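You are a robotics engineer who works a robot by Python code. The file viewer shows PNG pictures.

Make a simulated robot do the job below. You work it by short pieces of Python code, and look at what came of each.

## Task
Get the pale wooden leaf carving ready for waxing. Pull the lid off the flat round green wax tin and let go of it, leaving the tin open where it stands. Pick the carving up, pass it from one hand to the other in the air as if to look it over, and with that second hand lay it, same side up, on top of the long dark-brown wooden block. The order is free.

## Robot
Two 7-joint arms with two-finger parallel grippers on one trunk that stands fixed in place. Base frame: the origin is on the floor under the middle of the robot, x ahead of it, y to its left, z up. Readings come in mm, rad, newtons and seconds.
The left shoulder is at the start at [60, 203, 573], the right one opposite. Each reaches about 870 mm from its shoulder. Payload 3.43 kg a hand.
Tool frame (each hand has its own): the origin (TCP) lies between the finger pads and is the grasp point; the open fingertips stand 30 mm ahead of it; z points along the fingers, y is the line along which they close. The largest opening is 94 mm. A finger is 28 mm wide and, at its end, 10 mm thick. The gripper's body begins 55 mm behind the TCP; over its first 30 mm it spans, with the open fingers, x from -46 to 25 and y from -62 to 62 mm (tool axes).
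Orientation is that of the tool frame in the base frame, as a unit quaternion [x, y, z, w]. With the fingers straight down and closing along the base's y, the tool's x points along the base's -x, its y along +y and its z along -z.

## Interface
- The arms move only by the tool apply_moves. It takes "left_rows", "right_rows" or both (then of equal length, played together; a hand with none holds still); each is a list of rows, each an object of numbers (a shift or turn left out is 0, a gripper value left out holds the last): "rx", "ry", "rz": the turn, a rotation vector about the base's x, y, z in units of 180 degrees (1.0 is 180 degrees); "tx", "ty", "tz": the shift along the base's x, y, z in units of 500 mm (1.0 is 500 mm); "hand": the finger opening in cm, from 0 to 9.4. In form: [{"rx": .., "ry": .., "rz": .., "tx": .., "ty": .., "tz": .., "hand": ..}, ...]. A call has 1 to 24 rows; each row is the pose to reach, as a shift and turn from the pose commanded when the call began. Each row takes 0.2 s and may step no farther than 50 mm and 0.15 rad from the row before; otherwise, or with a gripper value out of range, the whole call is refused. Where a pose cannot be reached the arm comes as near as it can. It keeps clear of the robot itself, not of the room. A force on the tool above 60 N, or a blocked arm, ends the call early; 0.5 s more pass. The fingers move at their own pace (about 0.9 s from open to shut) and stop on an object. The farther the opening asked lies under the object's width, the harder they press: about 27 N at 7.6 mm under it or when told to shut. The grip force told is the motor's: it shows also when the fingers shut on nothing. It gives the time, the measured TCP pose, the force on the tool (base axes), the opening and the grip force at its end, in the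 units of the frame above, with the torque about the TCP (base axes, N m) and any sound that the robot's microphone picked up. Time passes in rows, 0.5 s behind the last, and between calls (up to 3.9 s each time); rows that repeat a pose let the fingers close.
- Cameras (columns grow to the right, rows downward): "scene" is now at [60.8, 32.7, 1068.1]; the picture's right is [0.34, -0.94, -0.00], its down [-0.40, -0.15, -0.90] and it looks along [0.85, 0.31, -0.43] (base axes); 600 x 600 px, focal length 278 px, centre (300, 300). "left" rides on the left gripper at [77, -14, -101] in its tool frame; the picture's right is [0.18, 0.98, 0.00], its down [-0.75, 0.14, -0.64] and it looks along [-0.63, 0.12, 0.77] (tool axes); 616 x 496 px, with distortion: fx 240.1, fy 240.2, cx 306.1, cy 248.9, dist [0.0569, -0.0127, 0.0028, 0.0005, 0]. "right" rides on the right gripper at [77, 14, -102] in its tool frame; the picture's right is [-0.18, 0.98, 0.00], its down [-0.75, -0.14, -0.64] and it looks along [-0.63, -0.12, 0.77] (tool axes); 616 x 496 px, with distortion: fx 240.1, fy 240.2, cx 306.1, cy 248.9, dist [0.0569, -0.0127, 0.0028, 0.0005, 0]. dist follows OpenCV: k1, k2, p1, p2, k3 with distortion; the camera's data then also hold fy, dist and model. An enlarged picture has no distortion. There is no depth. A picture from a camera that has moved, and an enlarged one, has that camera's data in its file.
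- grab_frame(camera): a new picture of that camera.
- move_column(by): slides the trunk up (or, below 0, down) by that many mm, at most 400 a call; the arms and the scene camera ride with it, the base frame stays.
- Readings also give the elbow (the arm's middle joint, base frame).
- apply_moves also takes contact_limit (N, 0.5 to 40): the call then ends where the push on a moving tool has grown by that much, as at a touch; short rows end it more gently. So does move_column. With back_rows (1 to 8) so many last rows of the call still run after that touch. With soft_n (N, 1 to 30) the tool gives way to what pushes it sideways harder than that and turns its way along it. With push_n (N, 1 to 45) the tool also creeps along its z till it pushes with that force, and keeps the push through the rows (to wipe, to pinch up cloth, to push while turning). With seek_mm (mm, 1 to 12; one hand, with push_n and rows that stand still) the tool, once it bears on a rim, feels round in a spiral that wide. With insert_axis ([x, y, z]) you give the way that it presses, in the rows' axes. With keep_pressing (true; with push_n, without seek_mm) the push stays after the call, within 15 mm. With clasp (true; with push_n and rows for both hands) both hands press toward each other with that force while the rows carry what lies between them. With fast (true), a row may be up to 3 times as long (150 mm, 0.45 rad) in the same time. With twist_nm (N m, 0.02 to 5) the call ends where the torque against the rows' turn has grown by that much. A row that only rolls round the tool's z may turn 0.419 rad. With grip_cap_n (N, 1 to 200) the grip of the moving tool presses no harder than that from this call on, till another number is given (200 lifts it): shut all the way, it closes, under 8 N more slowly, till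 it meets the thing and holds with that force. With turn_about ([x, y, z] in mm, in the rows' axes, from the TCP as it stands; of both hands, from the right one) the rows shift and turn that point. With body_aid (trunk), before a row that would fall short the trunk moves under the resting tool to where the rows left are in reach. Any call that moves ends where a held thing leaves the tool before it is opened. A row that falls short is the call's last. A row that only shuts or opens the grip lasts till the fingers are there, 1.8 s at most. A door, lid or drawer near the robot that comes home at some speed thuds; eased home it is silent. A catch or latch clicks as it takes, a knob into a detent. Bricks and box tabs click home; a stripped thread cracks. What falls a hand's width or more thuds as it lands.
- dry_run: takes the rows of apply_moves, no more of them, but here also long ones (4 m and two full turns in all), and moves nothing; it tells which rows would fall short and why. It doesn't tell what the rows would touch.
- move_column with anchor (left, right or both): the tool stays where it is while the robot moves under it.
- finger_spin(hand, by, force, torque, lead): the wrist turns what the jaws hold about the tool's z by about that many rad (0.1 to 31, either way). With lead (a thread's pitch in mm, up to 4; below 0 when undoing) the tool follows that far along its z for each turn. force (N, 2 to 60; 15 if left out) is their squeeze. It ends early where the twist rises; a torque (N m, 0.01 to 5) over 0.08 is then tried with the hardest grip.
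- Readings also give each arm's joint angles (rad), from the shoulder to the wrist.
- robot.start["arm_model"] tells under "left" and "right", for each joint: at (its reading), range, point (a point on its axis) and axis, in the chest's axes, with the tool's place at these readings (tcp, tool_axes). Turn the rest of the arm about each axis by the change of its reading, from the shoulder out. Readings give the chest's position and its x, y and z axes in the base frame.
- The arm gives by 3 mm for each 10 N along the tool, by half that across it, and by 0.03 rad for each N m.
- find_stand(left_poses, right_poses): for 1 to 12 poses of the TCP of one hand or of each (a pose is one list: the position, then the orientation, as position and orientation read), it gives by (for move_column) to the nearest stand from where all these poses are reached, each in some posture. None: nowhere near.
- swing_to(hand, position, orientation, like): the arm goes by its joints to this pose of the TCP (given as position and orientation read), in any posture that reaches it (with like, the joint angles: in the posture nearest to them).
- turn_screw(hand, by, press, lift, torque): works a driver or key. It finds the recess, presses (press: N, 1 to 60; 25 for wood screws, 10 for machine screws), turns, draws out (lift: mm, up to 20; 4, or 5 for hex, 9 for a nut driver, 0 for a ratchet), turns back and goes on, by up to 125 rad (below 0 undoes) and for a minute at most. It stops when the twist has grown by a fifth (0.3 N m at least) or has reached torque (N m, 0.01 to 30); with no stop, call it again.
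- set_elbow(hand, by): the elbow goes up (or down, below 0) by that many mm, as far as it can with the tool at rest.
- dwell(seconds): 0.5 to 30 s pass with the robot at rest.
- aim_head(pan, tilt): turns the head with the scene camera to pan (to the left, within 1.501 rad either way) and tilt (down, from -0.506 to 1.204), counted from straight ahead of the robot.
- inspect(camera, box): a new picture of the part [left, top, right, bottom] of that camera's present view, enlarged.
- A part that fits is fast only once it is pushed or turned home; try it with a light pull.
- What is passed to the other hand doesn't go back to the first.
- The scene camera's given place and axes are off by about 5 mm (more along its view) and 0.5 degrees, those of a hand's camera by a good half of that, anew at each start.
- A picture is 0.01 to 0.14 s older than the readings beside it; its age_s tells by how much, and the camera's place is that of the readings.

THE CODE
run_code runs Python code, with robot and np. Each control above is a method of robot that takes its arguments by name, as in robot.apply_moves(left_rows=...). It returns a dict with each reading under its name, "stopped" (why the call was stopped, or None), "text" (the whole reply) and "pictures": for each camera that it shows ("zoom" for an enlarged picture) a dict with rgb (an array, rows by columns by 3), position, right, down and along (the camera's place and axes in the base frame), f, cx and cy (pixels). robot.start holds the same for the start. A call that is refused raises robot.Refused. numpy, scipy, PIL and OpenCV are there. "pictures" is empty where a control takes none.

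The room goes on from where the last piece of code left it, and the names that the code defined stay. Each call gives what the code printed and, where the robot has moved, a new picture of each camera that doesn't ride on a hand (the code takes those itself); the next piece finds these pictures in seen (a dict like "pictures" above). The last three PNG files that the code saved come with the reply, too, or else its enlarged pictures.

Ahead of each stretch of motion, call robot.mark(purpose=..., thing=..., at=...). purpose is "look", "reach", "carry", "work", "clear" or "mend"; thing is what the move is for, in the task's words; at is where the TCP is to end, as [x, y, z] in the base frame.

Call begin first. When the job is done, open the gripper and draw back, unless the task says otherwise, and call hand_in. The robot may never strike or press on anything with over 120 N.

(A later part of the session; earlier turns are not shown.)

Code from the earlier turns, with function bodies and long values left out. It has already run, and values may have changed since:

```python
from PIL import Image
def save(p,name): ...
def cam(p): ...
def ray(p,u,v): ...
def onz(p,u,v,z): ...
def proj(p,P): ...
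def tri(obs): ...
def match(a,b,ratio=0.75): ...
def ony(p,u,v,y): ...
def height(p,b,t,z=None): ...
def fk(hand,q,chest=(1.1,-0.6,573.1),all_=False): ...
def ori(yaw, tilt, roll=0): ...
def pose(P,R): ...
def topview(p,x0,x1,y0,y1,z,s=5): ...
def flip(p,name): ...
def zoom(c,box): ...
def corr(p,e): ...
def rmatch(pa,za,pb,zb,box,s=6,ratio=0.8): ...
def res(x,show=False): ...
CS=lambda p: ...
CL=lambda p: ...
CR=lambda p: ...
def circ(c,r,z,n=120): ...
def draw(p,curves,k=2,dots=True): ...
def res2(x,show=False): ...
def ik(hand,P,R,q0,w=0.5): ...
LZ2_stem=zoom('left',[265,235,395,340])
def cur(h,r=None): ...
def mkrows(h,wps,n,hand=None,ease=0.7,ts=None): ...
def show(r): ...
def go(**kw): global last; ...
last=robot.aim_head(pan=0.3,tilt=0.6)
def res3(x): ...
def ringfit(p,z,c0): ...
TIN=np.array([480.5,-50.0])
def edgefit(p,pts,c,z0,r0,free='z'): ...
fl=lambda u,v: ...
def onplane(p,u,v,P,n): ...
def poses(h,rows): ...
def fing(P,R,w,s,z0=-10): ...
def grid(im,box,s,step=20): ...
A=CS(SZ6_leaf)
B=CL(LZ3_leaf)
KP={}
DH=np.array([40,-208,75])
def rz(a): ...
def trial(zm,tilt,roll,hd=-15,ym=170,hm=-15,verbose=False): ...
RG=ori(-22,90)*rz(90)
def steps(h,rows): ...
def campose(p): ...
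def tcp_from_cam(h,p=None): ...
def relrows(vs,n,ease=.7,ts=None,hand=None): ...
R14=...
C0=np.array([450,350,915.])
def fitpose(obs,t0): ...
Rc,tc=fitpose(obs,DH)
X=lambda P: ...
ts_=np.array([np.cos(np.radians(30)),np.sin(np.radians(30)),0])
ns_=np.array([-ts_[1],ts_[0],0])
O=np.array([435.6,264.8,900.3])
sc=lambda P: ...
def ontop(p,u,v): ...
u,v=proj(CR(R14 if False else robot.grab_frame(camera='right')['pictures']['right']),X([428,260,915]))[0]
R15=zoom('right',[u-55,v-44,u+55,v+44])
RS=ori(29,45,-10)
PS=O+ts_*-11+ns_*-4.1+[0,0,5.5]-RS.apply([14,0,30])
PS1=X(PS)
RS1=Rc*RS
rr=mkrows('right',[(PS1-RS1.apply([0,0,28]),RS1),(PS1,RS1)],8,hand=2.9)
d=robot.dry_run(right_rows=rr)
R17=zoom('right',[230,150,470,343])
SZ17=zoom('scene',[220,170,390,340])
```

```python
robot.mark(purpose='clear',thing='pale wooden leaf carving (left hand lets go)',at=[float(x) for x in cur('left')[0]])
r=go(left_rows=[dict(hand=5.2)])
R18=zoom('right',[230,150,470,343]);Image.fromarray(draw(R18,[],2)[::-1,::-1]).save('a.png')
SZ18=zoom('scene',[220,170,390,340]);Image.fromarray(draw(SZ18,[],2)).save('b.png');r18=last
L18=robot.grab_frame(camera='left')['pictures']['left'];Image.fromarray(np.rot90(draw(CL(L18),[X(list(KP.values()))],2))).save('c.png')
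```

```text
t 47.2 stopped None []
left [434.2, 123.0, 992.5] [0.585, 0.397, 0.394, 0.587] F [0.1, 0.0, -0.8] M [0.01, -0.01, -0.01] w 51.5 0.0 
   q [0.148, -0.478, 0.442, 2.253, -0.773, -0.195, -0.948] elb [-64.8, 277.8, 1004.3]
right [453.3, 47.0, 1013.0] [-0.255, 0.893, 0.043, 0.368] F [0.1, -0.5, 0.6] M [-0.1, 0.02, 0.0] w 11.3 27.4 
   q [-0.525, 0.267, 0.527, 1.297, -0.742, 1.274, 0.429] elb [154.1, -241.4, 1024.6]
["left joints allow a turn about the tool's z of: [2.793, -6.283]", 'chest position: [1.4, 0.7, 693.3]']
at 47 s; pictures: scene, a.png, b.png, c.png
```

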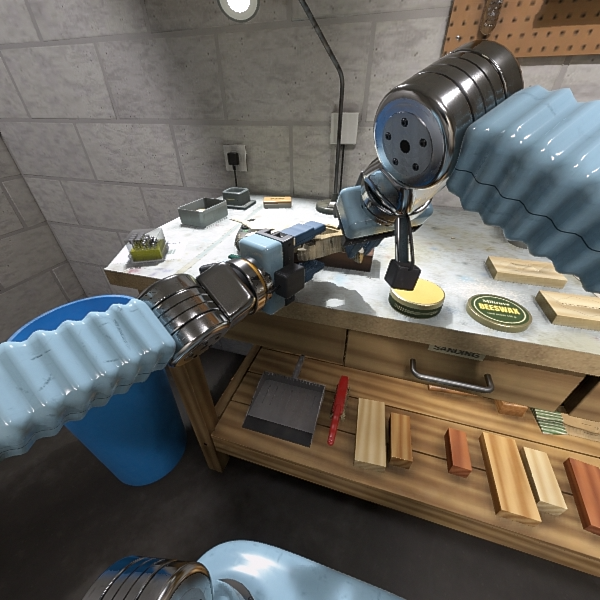

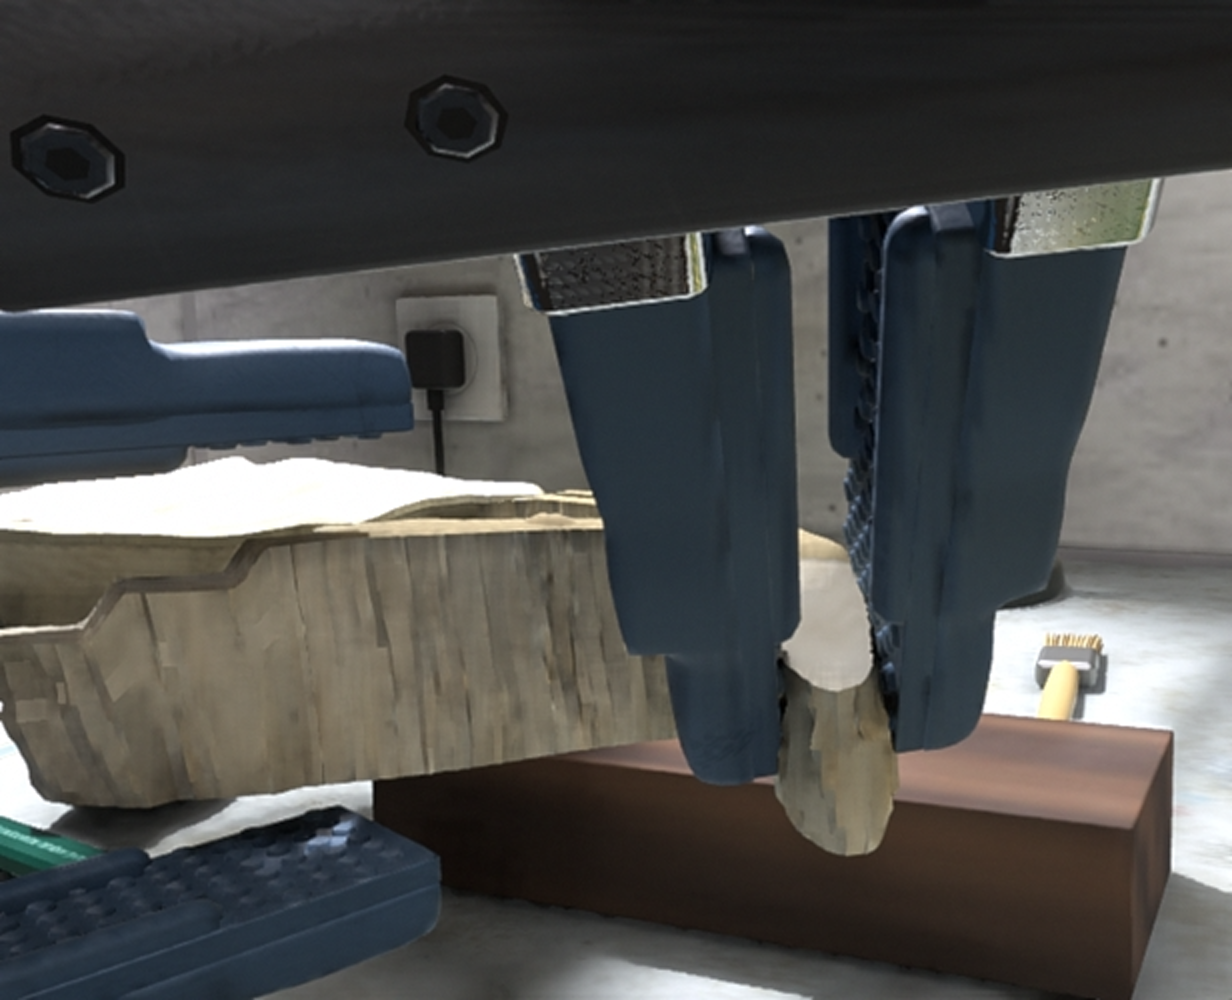

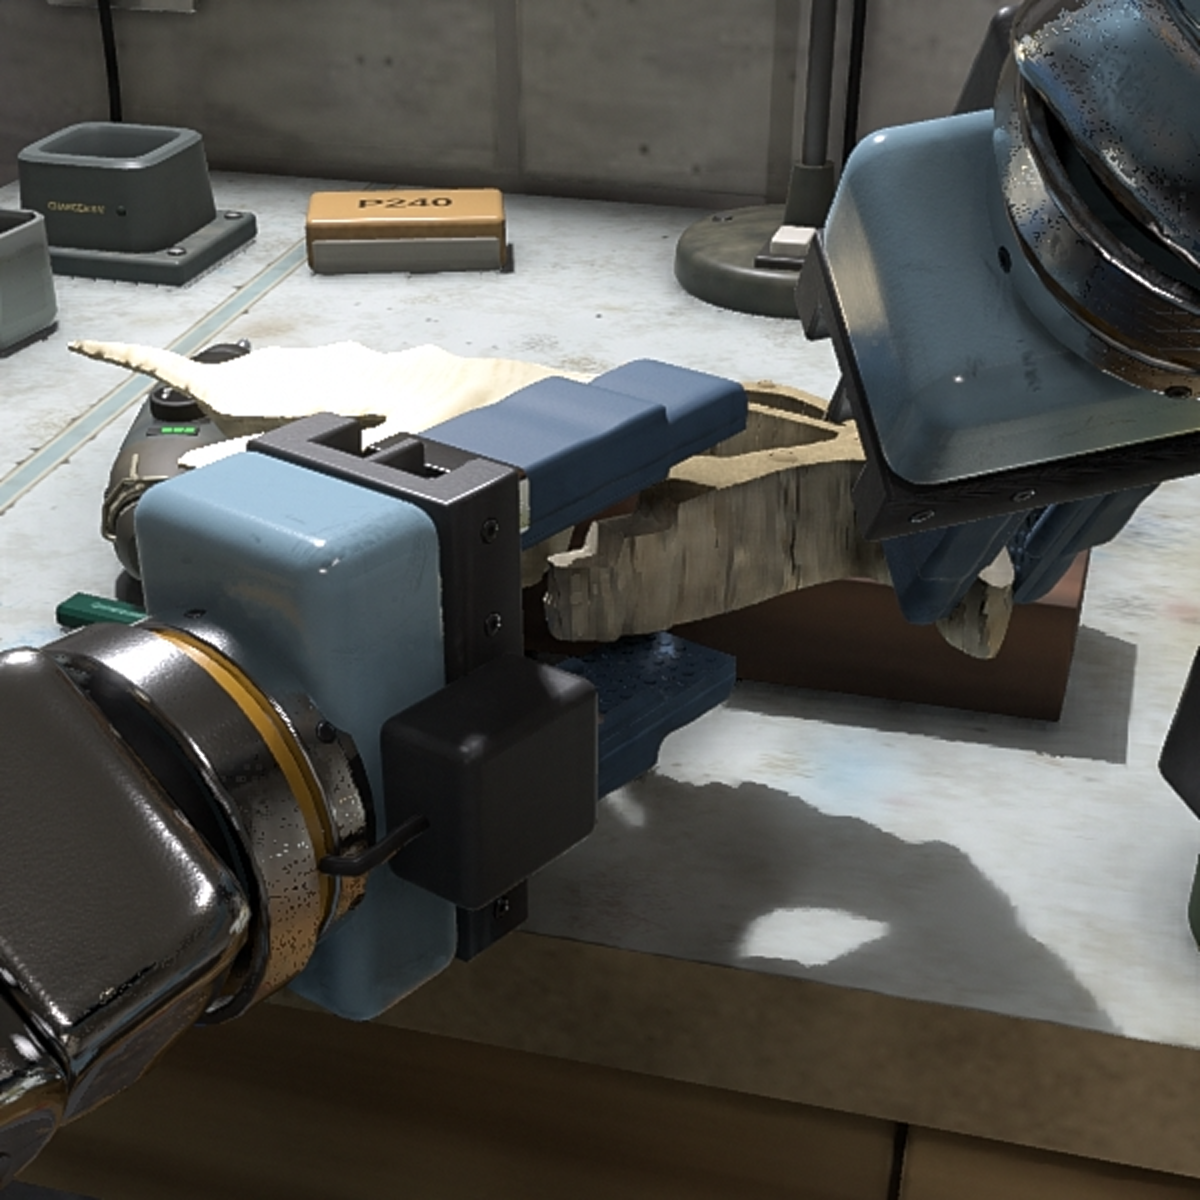

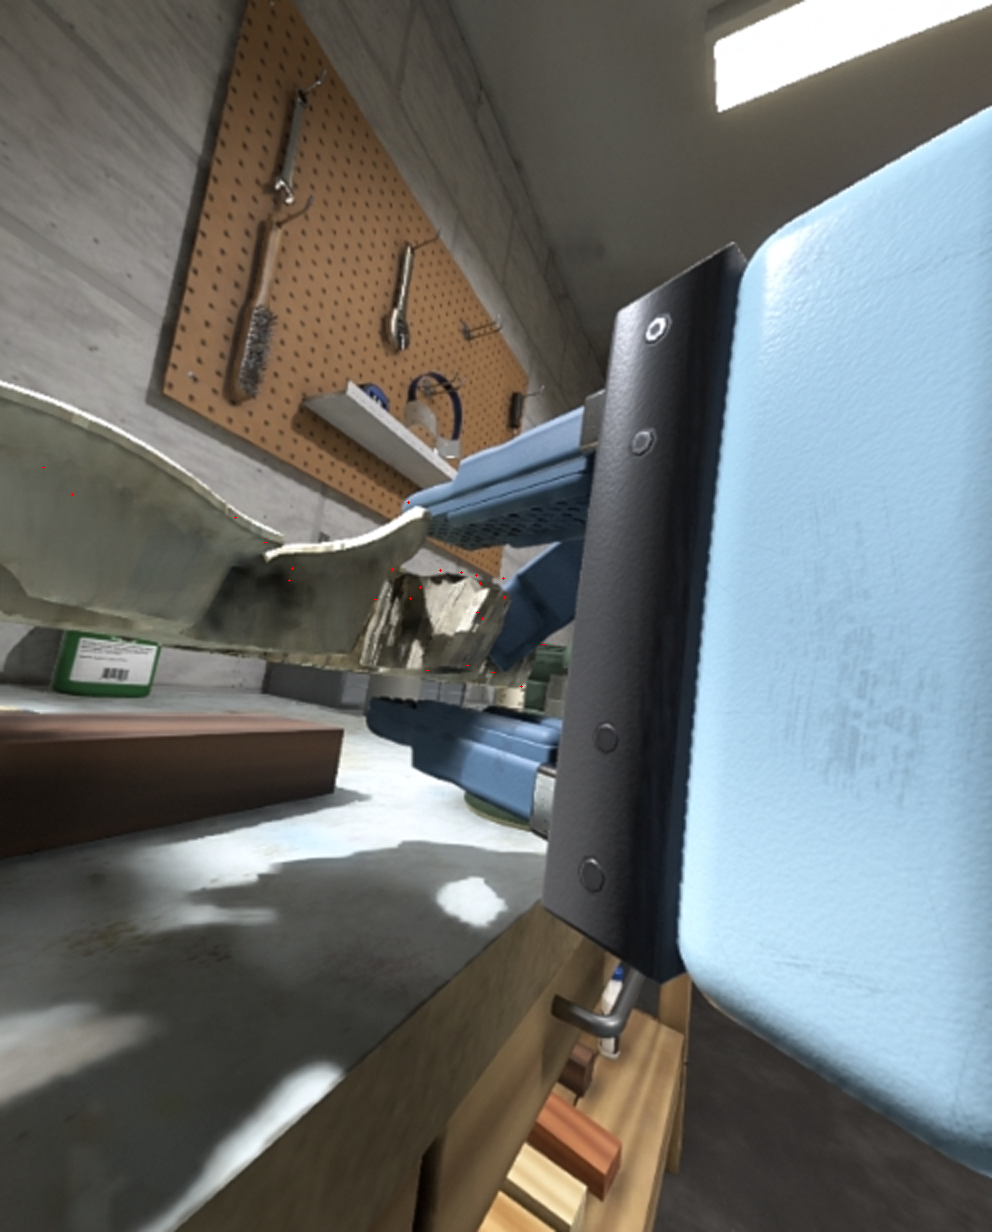

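```python
obs=[(CS(SZ18),k,np.array(v)/2) for k,v in dict(tip=(68,346),n1=(388,419),b3=(762,384),b1=(773,456),st=(1002,586),sb=(987,657),p2=(428,344),p1=(353,342)).items()]
obs+=[(CR(R18),k,(np.array([1232,1000])-v)/2) for k,v in dict(st=(838,690),sb=(850,856),b3=(573,494),b1=(555,519),bs=(265,546),be2=(92,636),bs1=(122,593),bbe=(155,808)).items()]
Rc,tc=fitpose(obs,DH)
Pr,Rr=cur('right')
GP=Rc.inv().apply(Pr-C0-tc)+C0;GR=Rc.inv()*Rr   # right TCP in the carving's resting frame
print(GP,GR.as_quat(),[ (GP+GR.apply([14,y,30])).round(1) for y in(-16,16,24)])
DB=np.array([151,-238,35.3])
PB=GP+DB
rr=mkrows('right',[(Pr+[8,-3,0],Rr),(PB+[-35,10,36],GR),(PB+[0,0,12],GR)],13,ts=[.2,.68,1])
Pl,Rl=cur('left')
lr=mkrows('left',[(Pl-RG.apply([0,0,42]),RG),((345,265,978),RG)],13,ts=[.25,1],hand=9.4)
d=robot.dry_run(left_rows=lr,right_rows=rr);print(d['text'],steps('left',lr),steps('right',rr))
for (P,R),(P2,_) in list(zip(poses('left',lr),poses('right',rr)))[:7]: print(RG.inv().apply(P-Pl-(P2-Pr)).round(1))
```

```text
[1.86  3.22  2.285] [  37.662 -205.766   73.187] [ -0.9   0.7  -2.5   1.   -2.1   0.7   4.1   1.9   0.2   3.3   0.3   2.2
   0.7   0.9  -0.2  -0.3   0.5  -1.    0.6   4.1 -34.5   1.7   0.9   0.3
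  -1.4  -0.3  -1.   -3.3   2.4   3.5  -0.5   5.6]
[410.38  255.064 940.852] [-0.244  0.888  0.014  0.39 ] [array([430. , 241.5, 912.8]), array([415.7, 269.7, 907.5]), array([412.2, 276.7, 906.2])]
every row is in reach (np.float64(19.011339352069115), 0.0017397341020521735) (np.float64(17.242097753429764), 0.0230961576280279)
[-0.9 -0.  -7. ]
[ -2.   -0.  -19.2]
[ -2.3  -0.  -35.7]
[ -0.5   0.  -54.5]
[  3.1  -0.2 -78.2]
[   8.5   -1.  -107.4]
[  16.3   -2.3 -138.6]
at 47 s; pictures: scene
```

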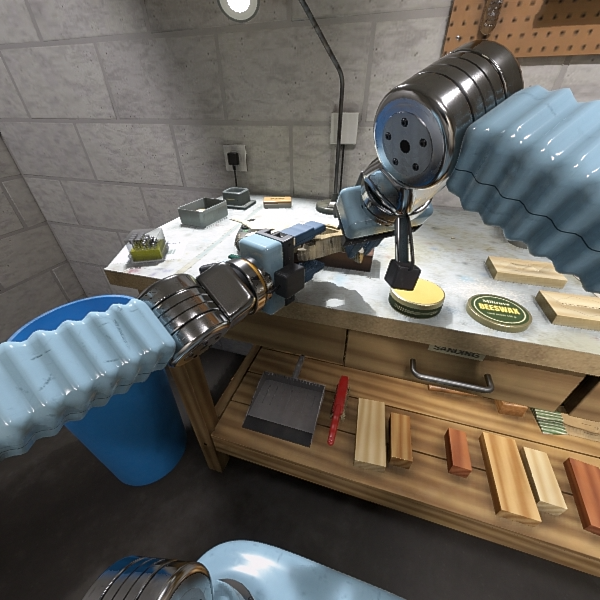

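```python
robot.mark(purpose='carry',thing='pale wooden leaf carving onto the dark-brown block',at=[float(x) for x in PB])
r=go(left_rows=lr,right_rows=rr)
S19=robot.grab_frame(camera='scene')['pictures']['scene'];L19=robot.grab_frame(camera='left')['pictures']['left']
u,v=proj(CS(S19),[601,130,945])[0];SZ19=zoom('scene',[u-70,v-70,u+70,v+70])
u,v=proj(CL(L19),[601,135,945])[0];LZ19=zoom('left',[u-95,v-77,u+95,v+76])
R19=zoom('right',[230,150,470,343])
pts=np.array(list(KP.values()))+DB+[0,0,12]
blk=np.array([[568,209,935.6],[568,30,935.6],[634,30,935.6],[634,209,935.6]])
Image.fromarray(draw(CS(SZ19),[pts,blk],2)).save('a.png');Image.fromarray(np.rot90(draw(CL(LZ19),[pts,blk],2))).save('b.png');Image.fromarray(draw(CR(R19),[pts,blk],2)[::-1,::-1]).save('c.png');print(PB)
```

```text
t 50.9 stopped None []
left [345.8, 263.4, 977.4] [0.587, 0.394, 0.396, 0.586] F [0.4, 0.2, 0.3] M [-0.02, 0.02, -0.02] w 93.7 0.1 
   q [-0.817, -0.941, -0.314, 2.327, -0.93, 0.363, -1.229] elb [-108.7, 463.9, 841.8]
right [562.3, 16.2, 988.8] [-0.242, 0.889, 0.013, 0.388] F [0.5, 0.4, 0.8] M [-0.09, 0.04, 0.01] w 11.3 26.8 
   q [-0.431, 0.412, 0.452, 1.154, -0.801, 1.164, 0.291] elb [203.8, -225.6, 1006.6]
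["left joints allow a turn about the tool's z of: [2.094, -6.283]", "right joints allow a turn about the tool's z of: [2.793, -3.316]", 'chest position: [2.0, 0.8, 694.2]']
[561.38   17.064 976.152]
at 51 s; pictures: scene, a.png, b.png, c.png
```

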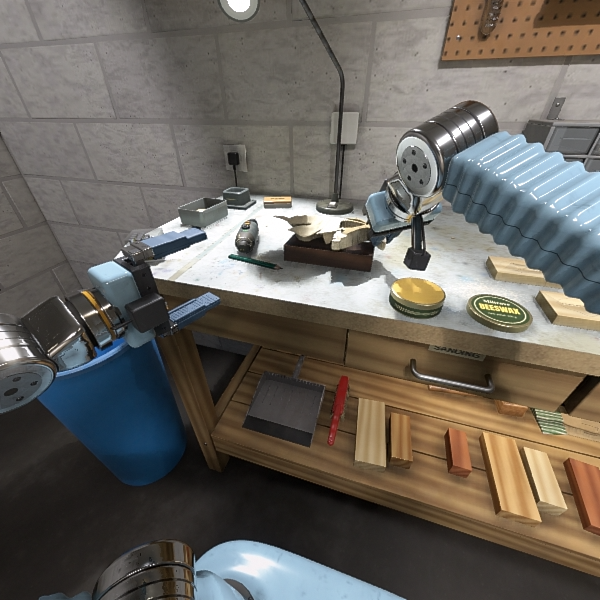

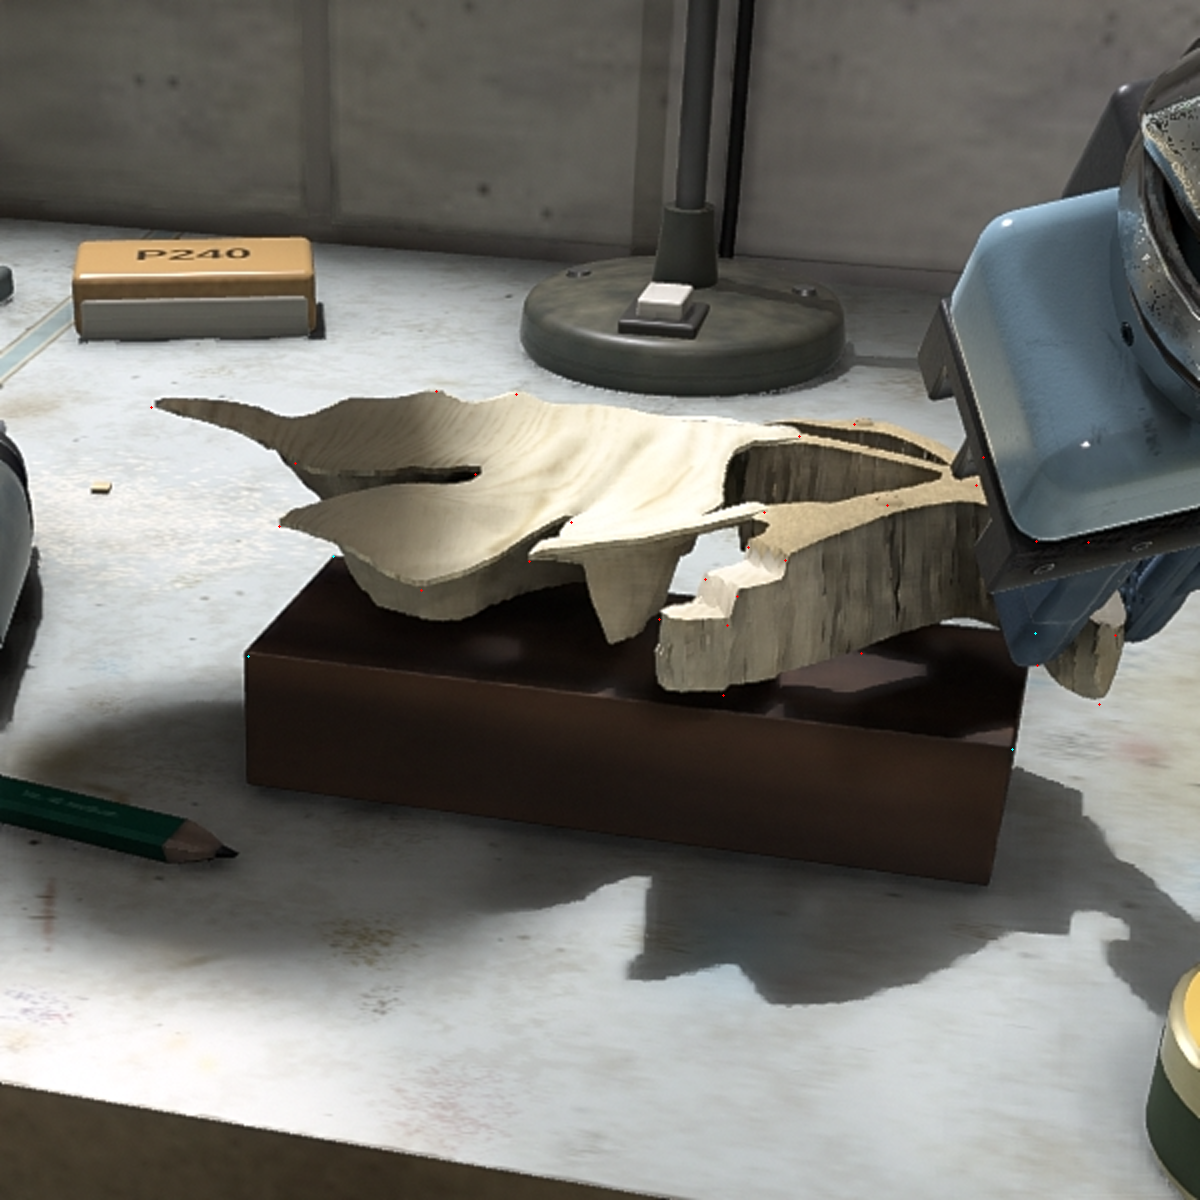

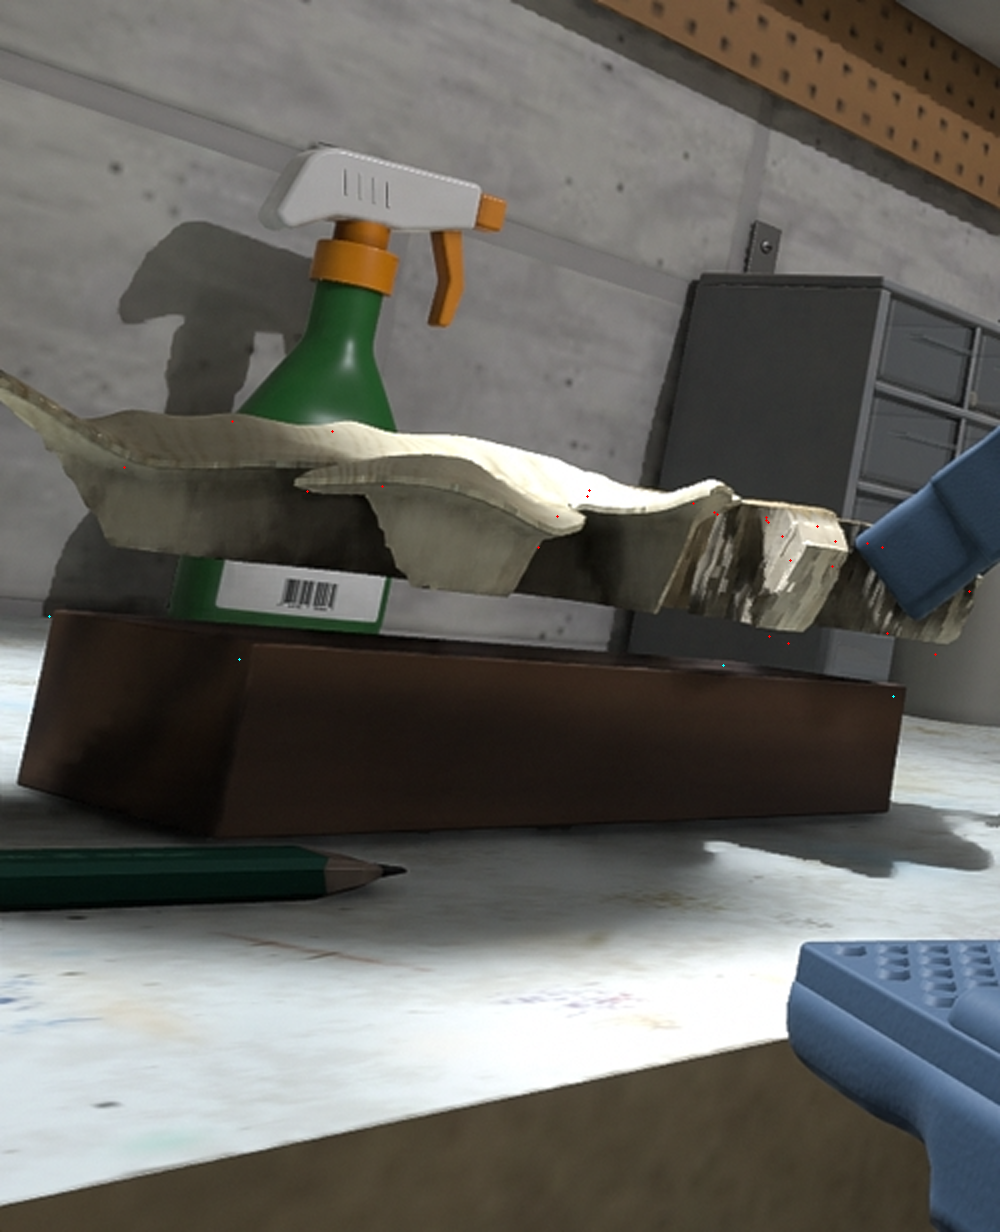

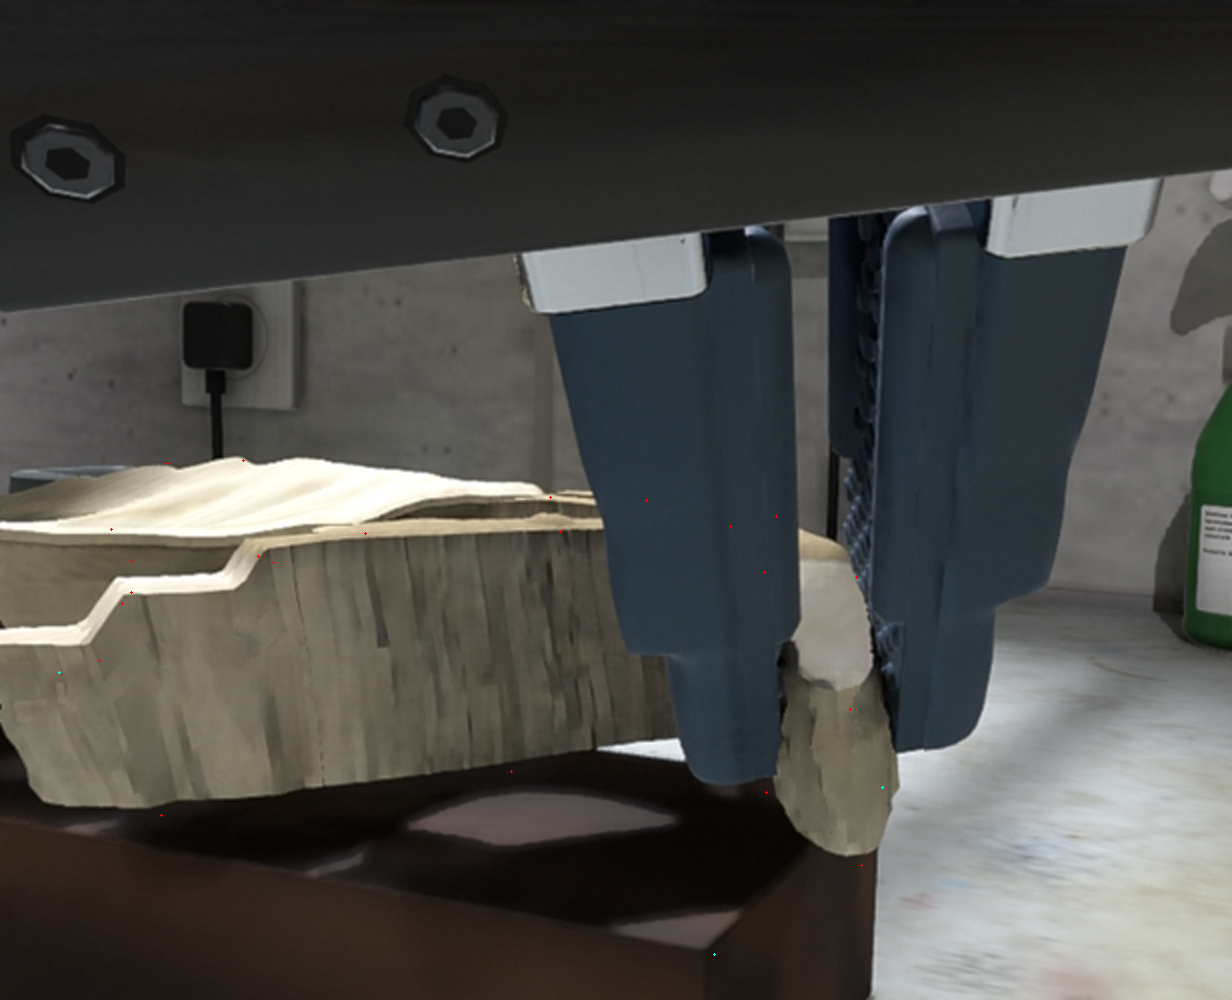

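```python
r=go(right_rows=[dict(tz=-z/500) for z in (3,6.5,9,11,12.3,13.3,14.2)],contact_limit=2.5)
u,v=proj(CS(S19),[601,130,945])[0];SZ20=zoom('scene',[u-70,v-70,u+70,v+70]);save(SZ20,'a.png')
u,v=proj(CL(L19),[601,135,945])[0];LZ20=zoom('left',[u-95,v-77,u+95,v+76]);Image.fromarray(np.rot90(draw(LZ20,[],2))).save('b.png')
R20=zoom('right',[230,150,470,343]);flip(R20,'c.png')
```

```text
t 52.9 stopped None []
left [345.7, 263.4, 977.4] [0.587, 0.394, 0.396, 0.586] F [0.0, 0.4, 1.1] M [0.03, 0.02, -0.02] w 93.7 0.1 
   q [-0.819, -0.941, -0.314, 2.327, -0.93, 0.363, -1.229] elb [-107.6, 466.1, 842.5]
right [562.0, 16.6, 973.6] [-0.24, 0.889, 0.015, 0.39] F [0.5, -0.6, 0.8] M [0.08, 0.04, -0.03] w 11.3 26.7 
   q [-0.414, 0.391, 0.445, 1.223, -0.801, 1.114, 0.319] elb [202.0, -233.0, 1005.7]
["right joints allow a turn about the tool's z of: [2.793, -3.491]", 'chest position: [1.9, 0.7, 694.2]']
at 53 s; pictures: scene, a.png, b.png, c.png
```

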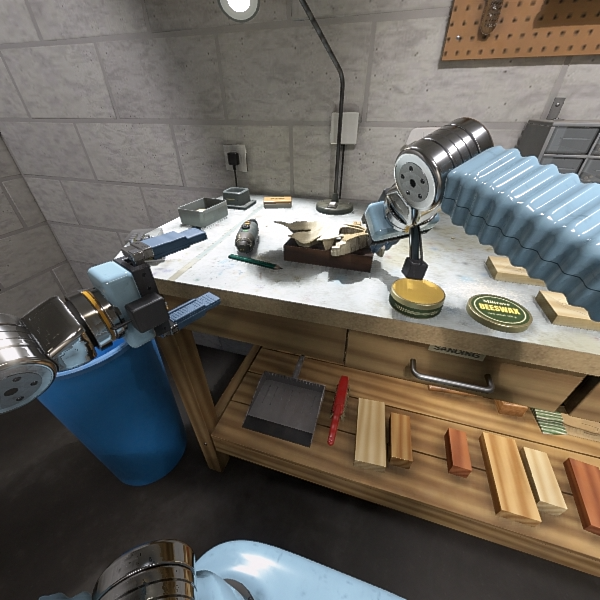

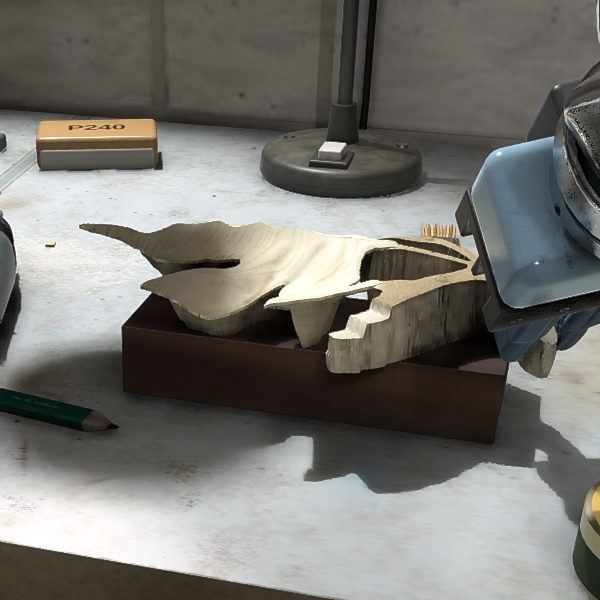

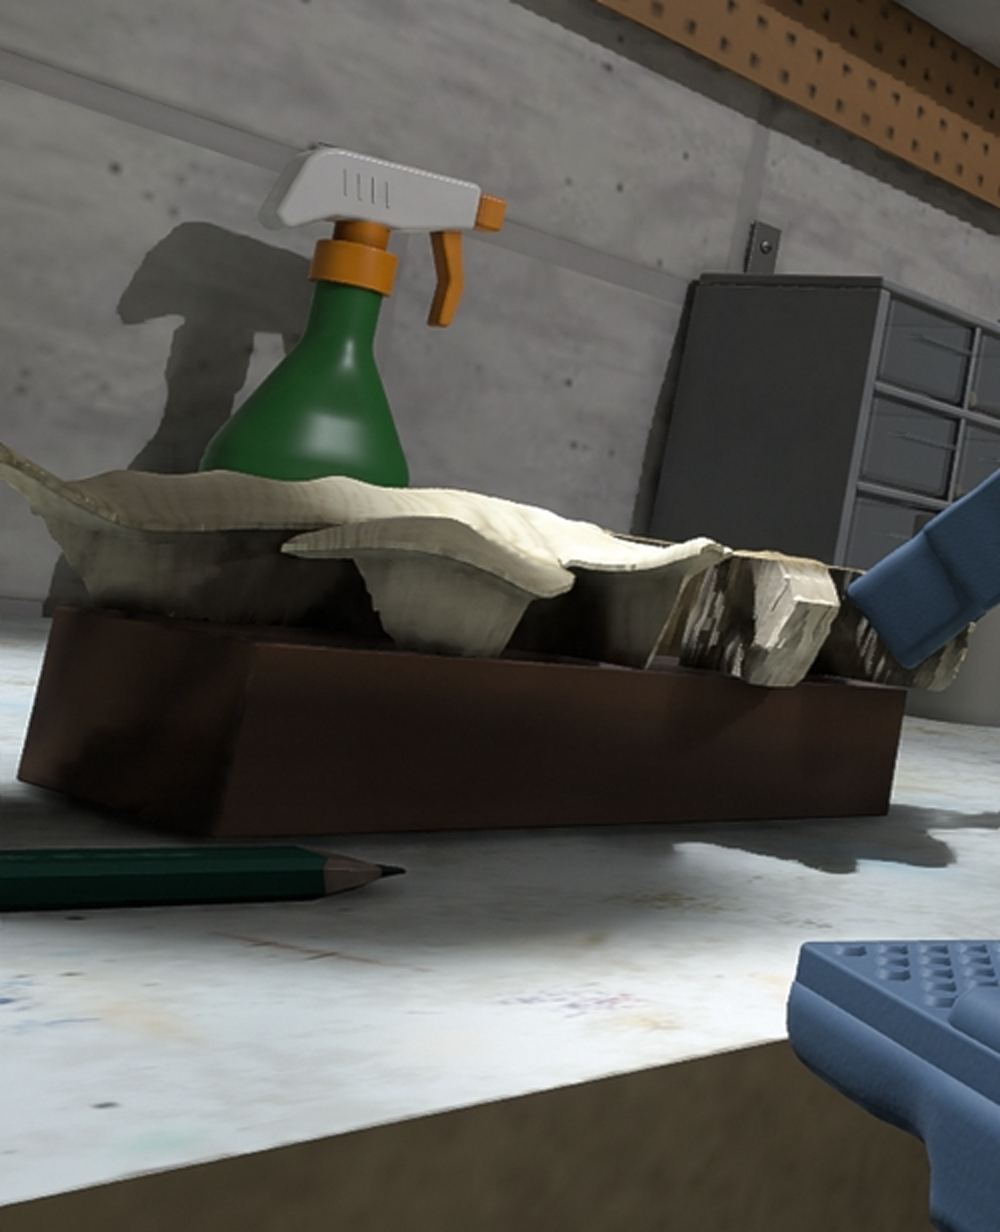

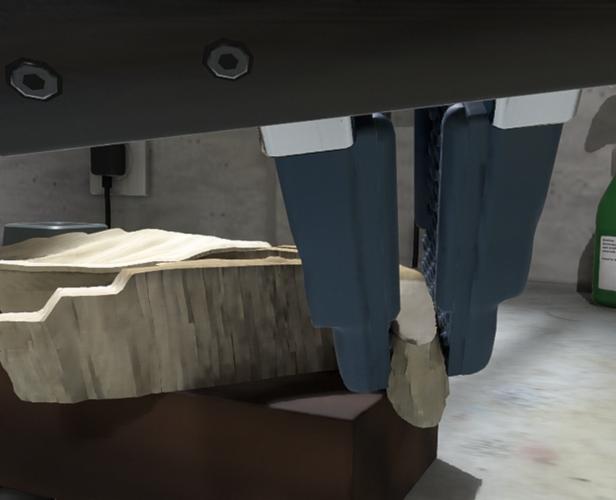

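```python
Pr,Rr=cur('right');PE=np.array([420,-150,1040.])
rr=[dict(hand=2.9)]+mkrows('right',[(Pr-Rr.apply([0,0,22]),Rr),(Pr-Rr.apply([0,0,48]),Rr),(PE,ori(15,40))],12,ts=[.13,.28,1],ease=.85)
for i,w in enumerate(rr): w['hand']=2.9 if i<5 else 9.4
d=robot.dry_run(right_rows=rr);print(d['text'],steps('right',rr))
robot.mark(purpose='clear',thing='pale wooden leaf carving',at=[float(x) for x in PE])
if 'every row' in d['text']:
    r=go(right_rows=rr)
    SZ21=zoom('scene',[255,170,405,320]);Image.fromarray(draw(CS(SZ21),[np.array(list(KP.values()))+DB,blk],2)).save('a.png')
    u,v=proj(CL(L19),[601,135,945])[0];LZ21=zoom('left',[u-115,v-93,u+115,v+92]);Image.fromarray(np.rot90(draw(LZ21,[],1))).save('b.png')
    R21=robot.grab_frame(camera='right')['pictures']['right'];Image.fromarray(draw(CR(R21),[circ(TIN,40.7,900.5)],2)[::-1,::-1]).save('c.png')
```

```text
every row is in reach (np.float64(32.39450240504778), 0.05288743634097959)
t 56.6 stopped None []
left [345.4, 262.9, 977.6] [0.587, 0.394, 0.396, 0.586] F [0.1, 0.2, 0.0] M [0.01, -0.04, 0.02] w 93.7 0.0 
   q [-0.819, -0.941, -0.314, 2.327, -0.93, 0.361, -1.229] elb [-107.6, 466.1, 842.5]
right [420.8, -149.6, 1041.5] [-0.124, 0.931, 0.044, 0.342] F [0.5, -0.1, -0.3] M [0.01, -0.02, 0.02] w 93.8 0.1 
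   q [-0.276, -0.101, 0.358, 1.388, -0.452, 1.36, 0.237] elb [55.4, -308.7, 1023.9]
["right joints allow a turn about the tool's z of: [2.793, -3.142]", 'chest position: [1.6, 0.4, 694.2]']
at 57 s; pictures: scene, a.png, b.png, c.png
```

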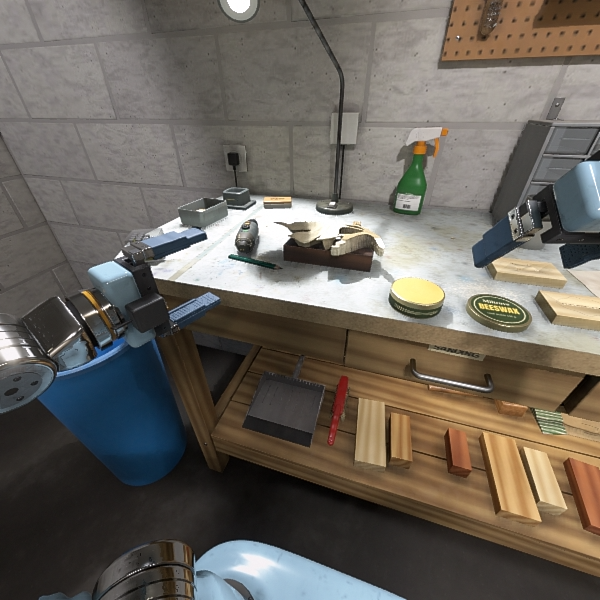

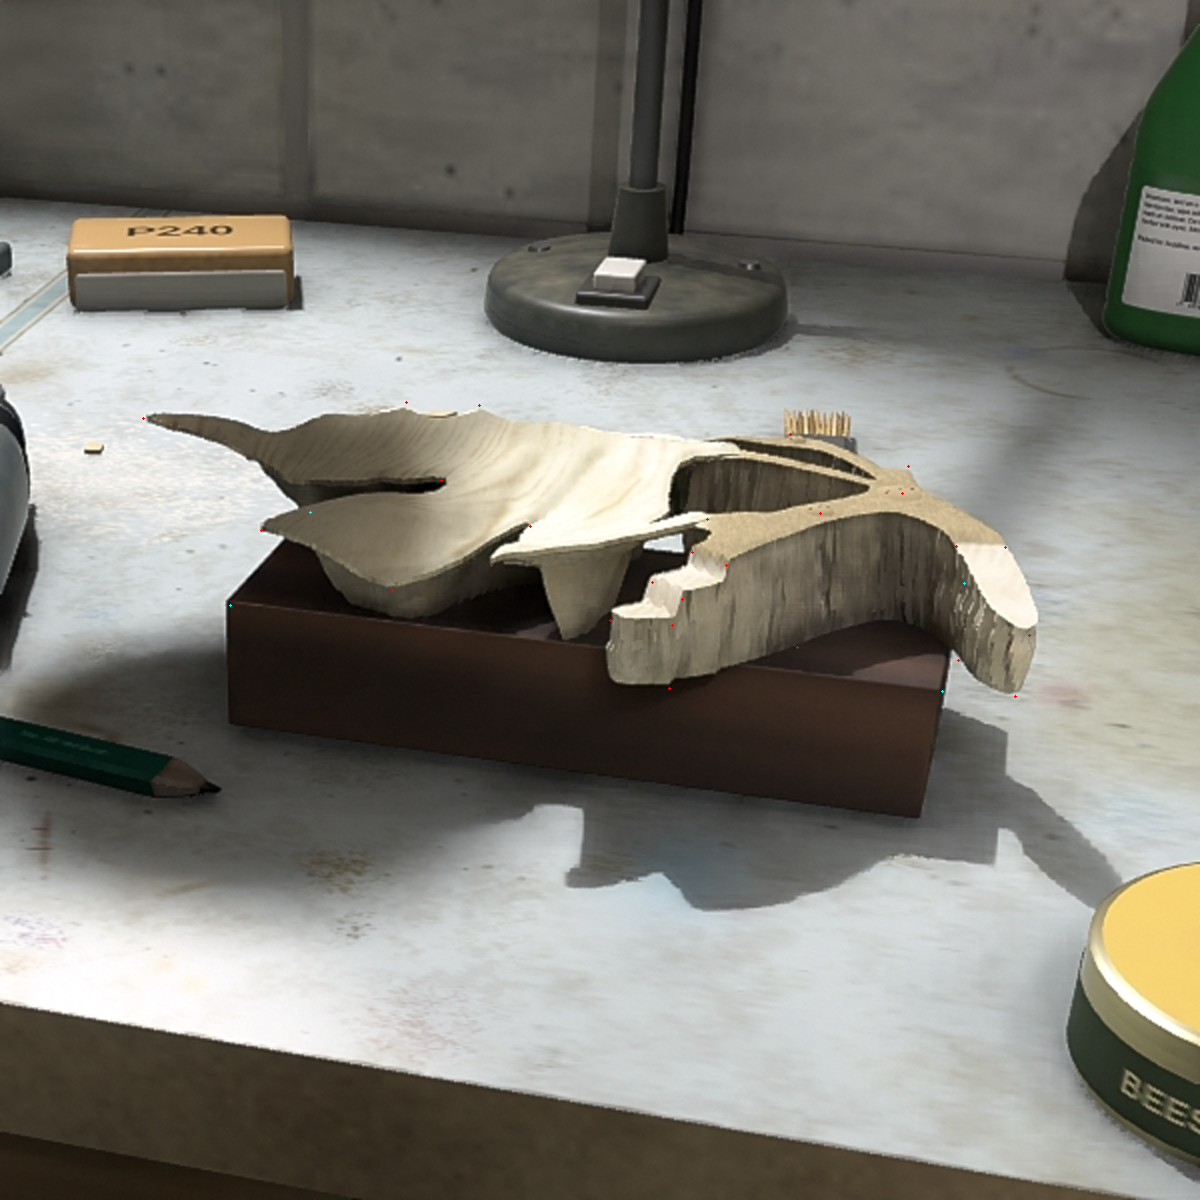

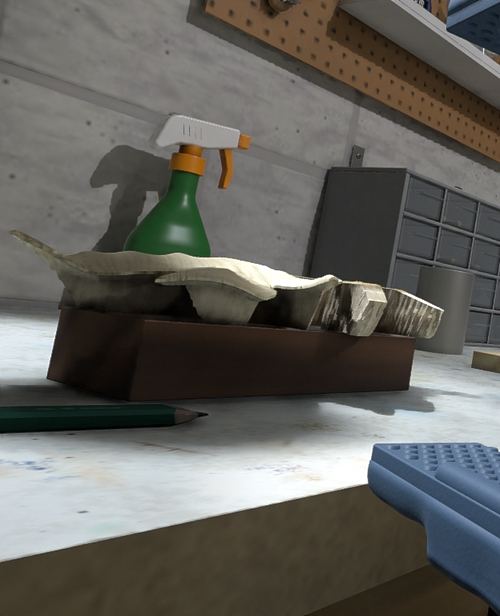

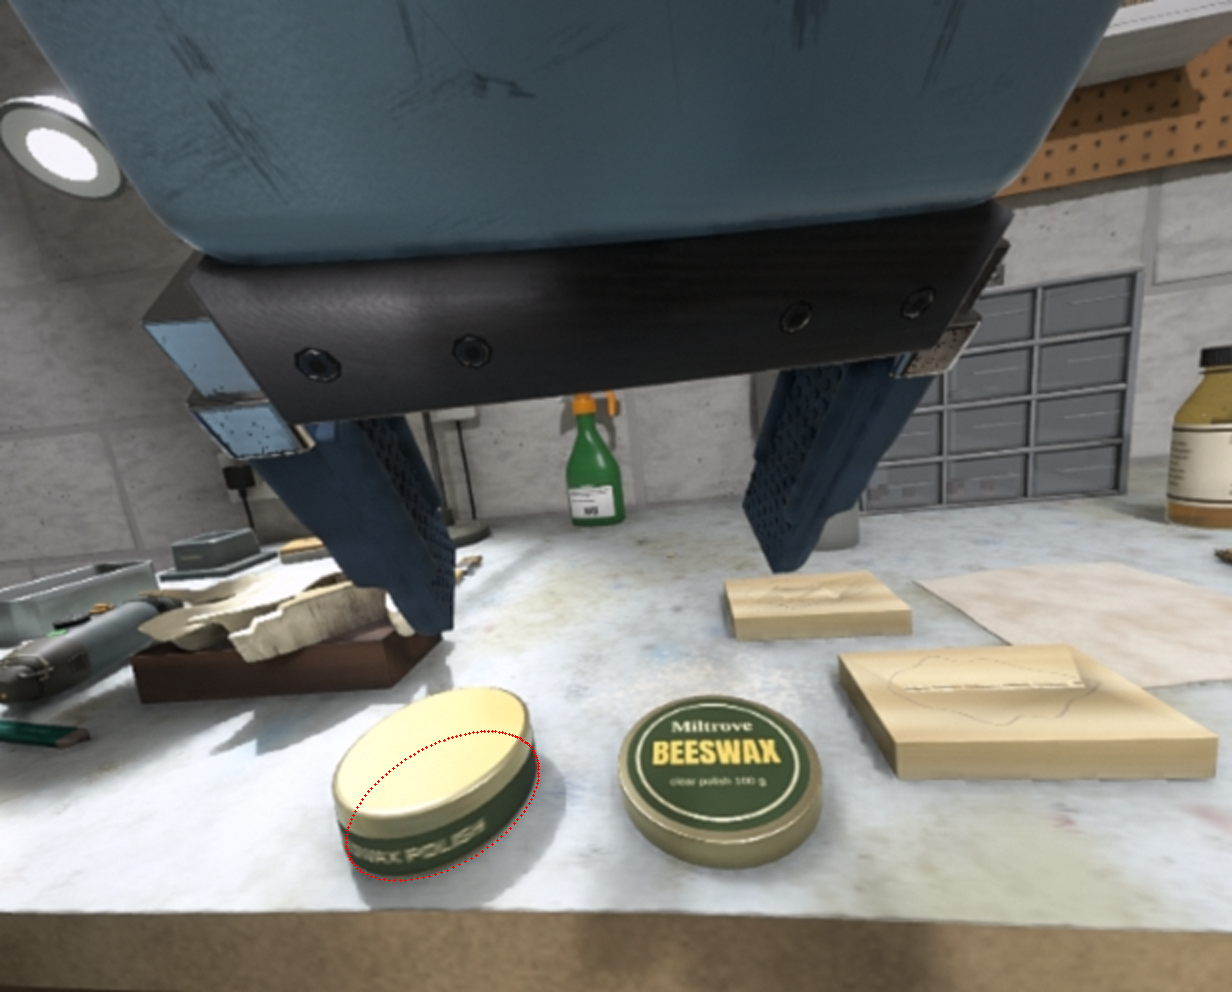

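Request:
hand_in()

```text
Handed in.
```

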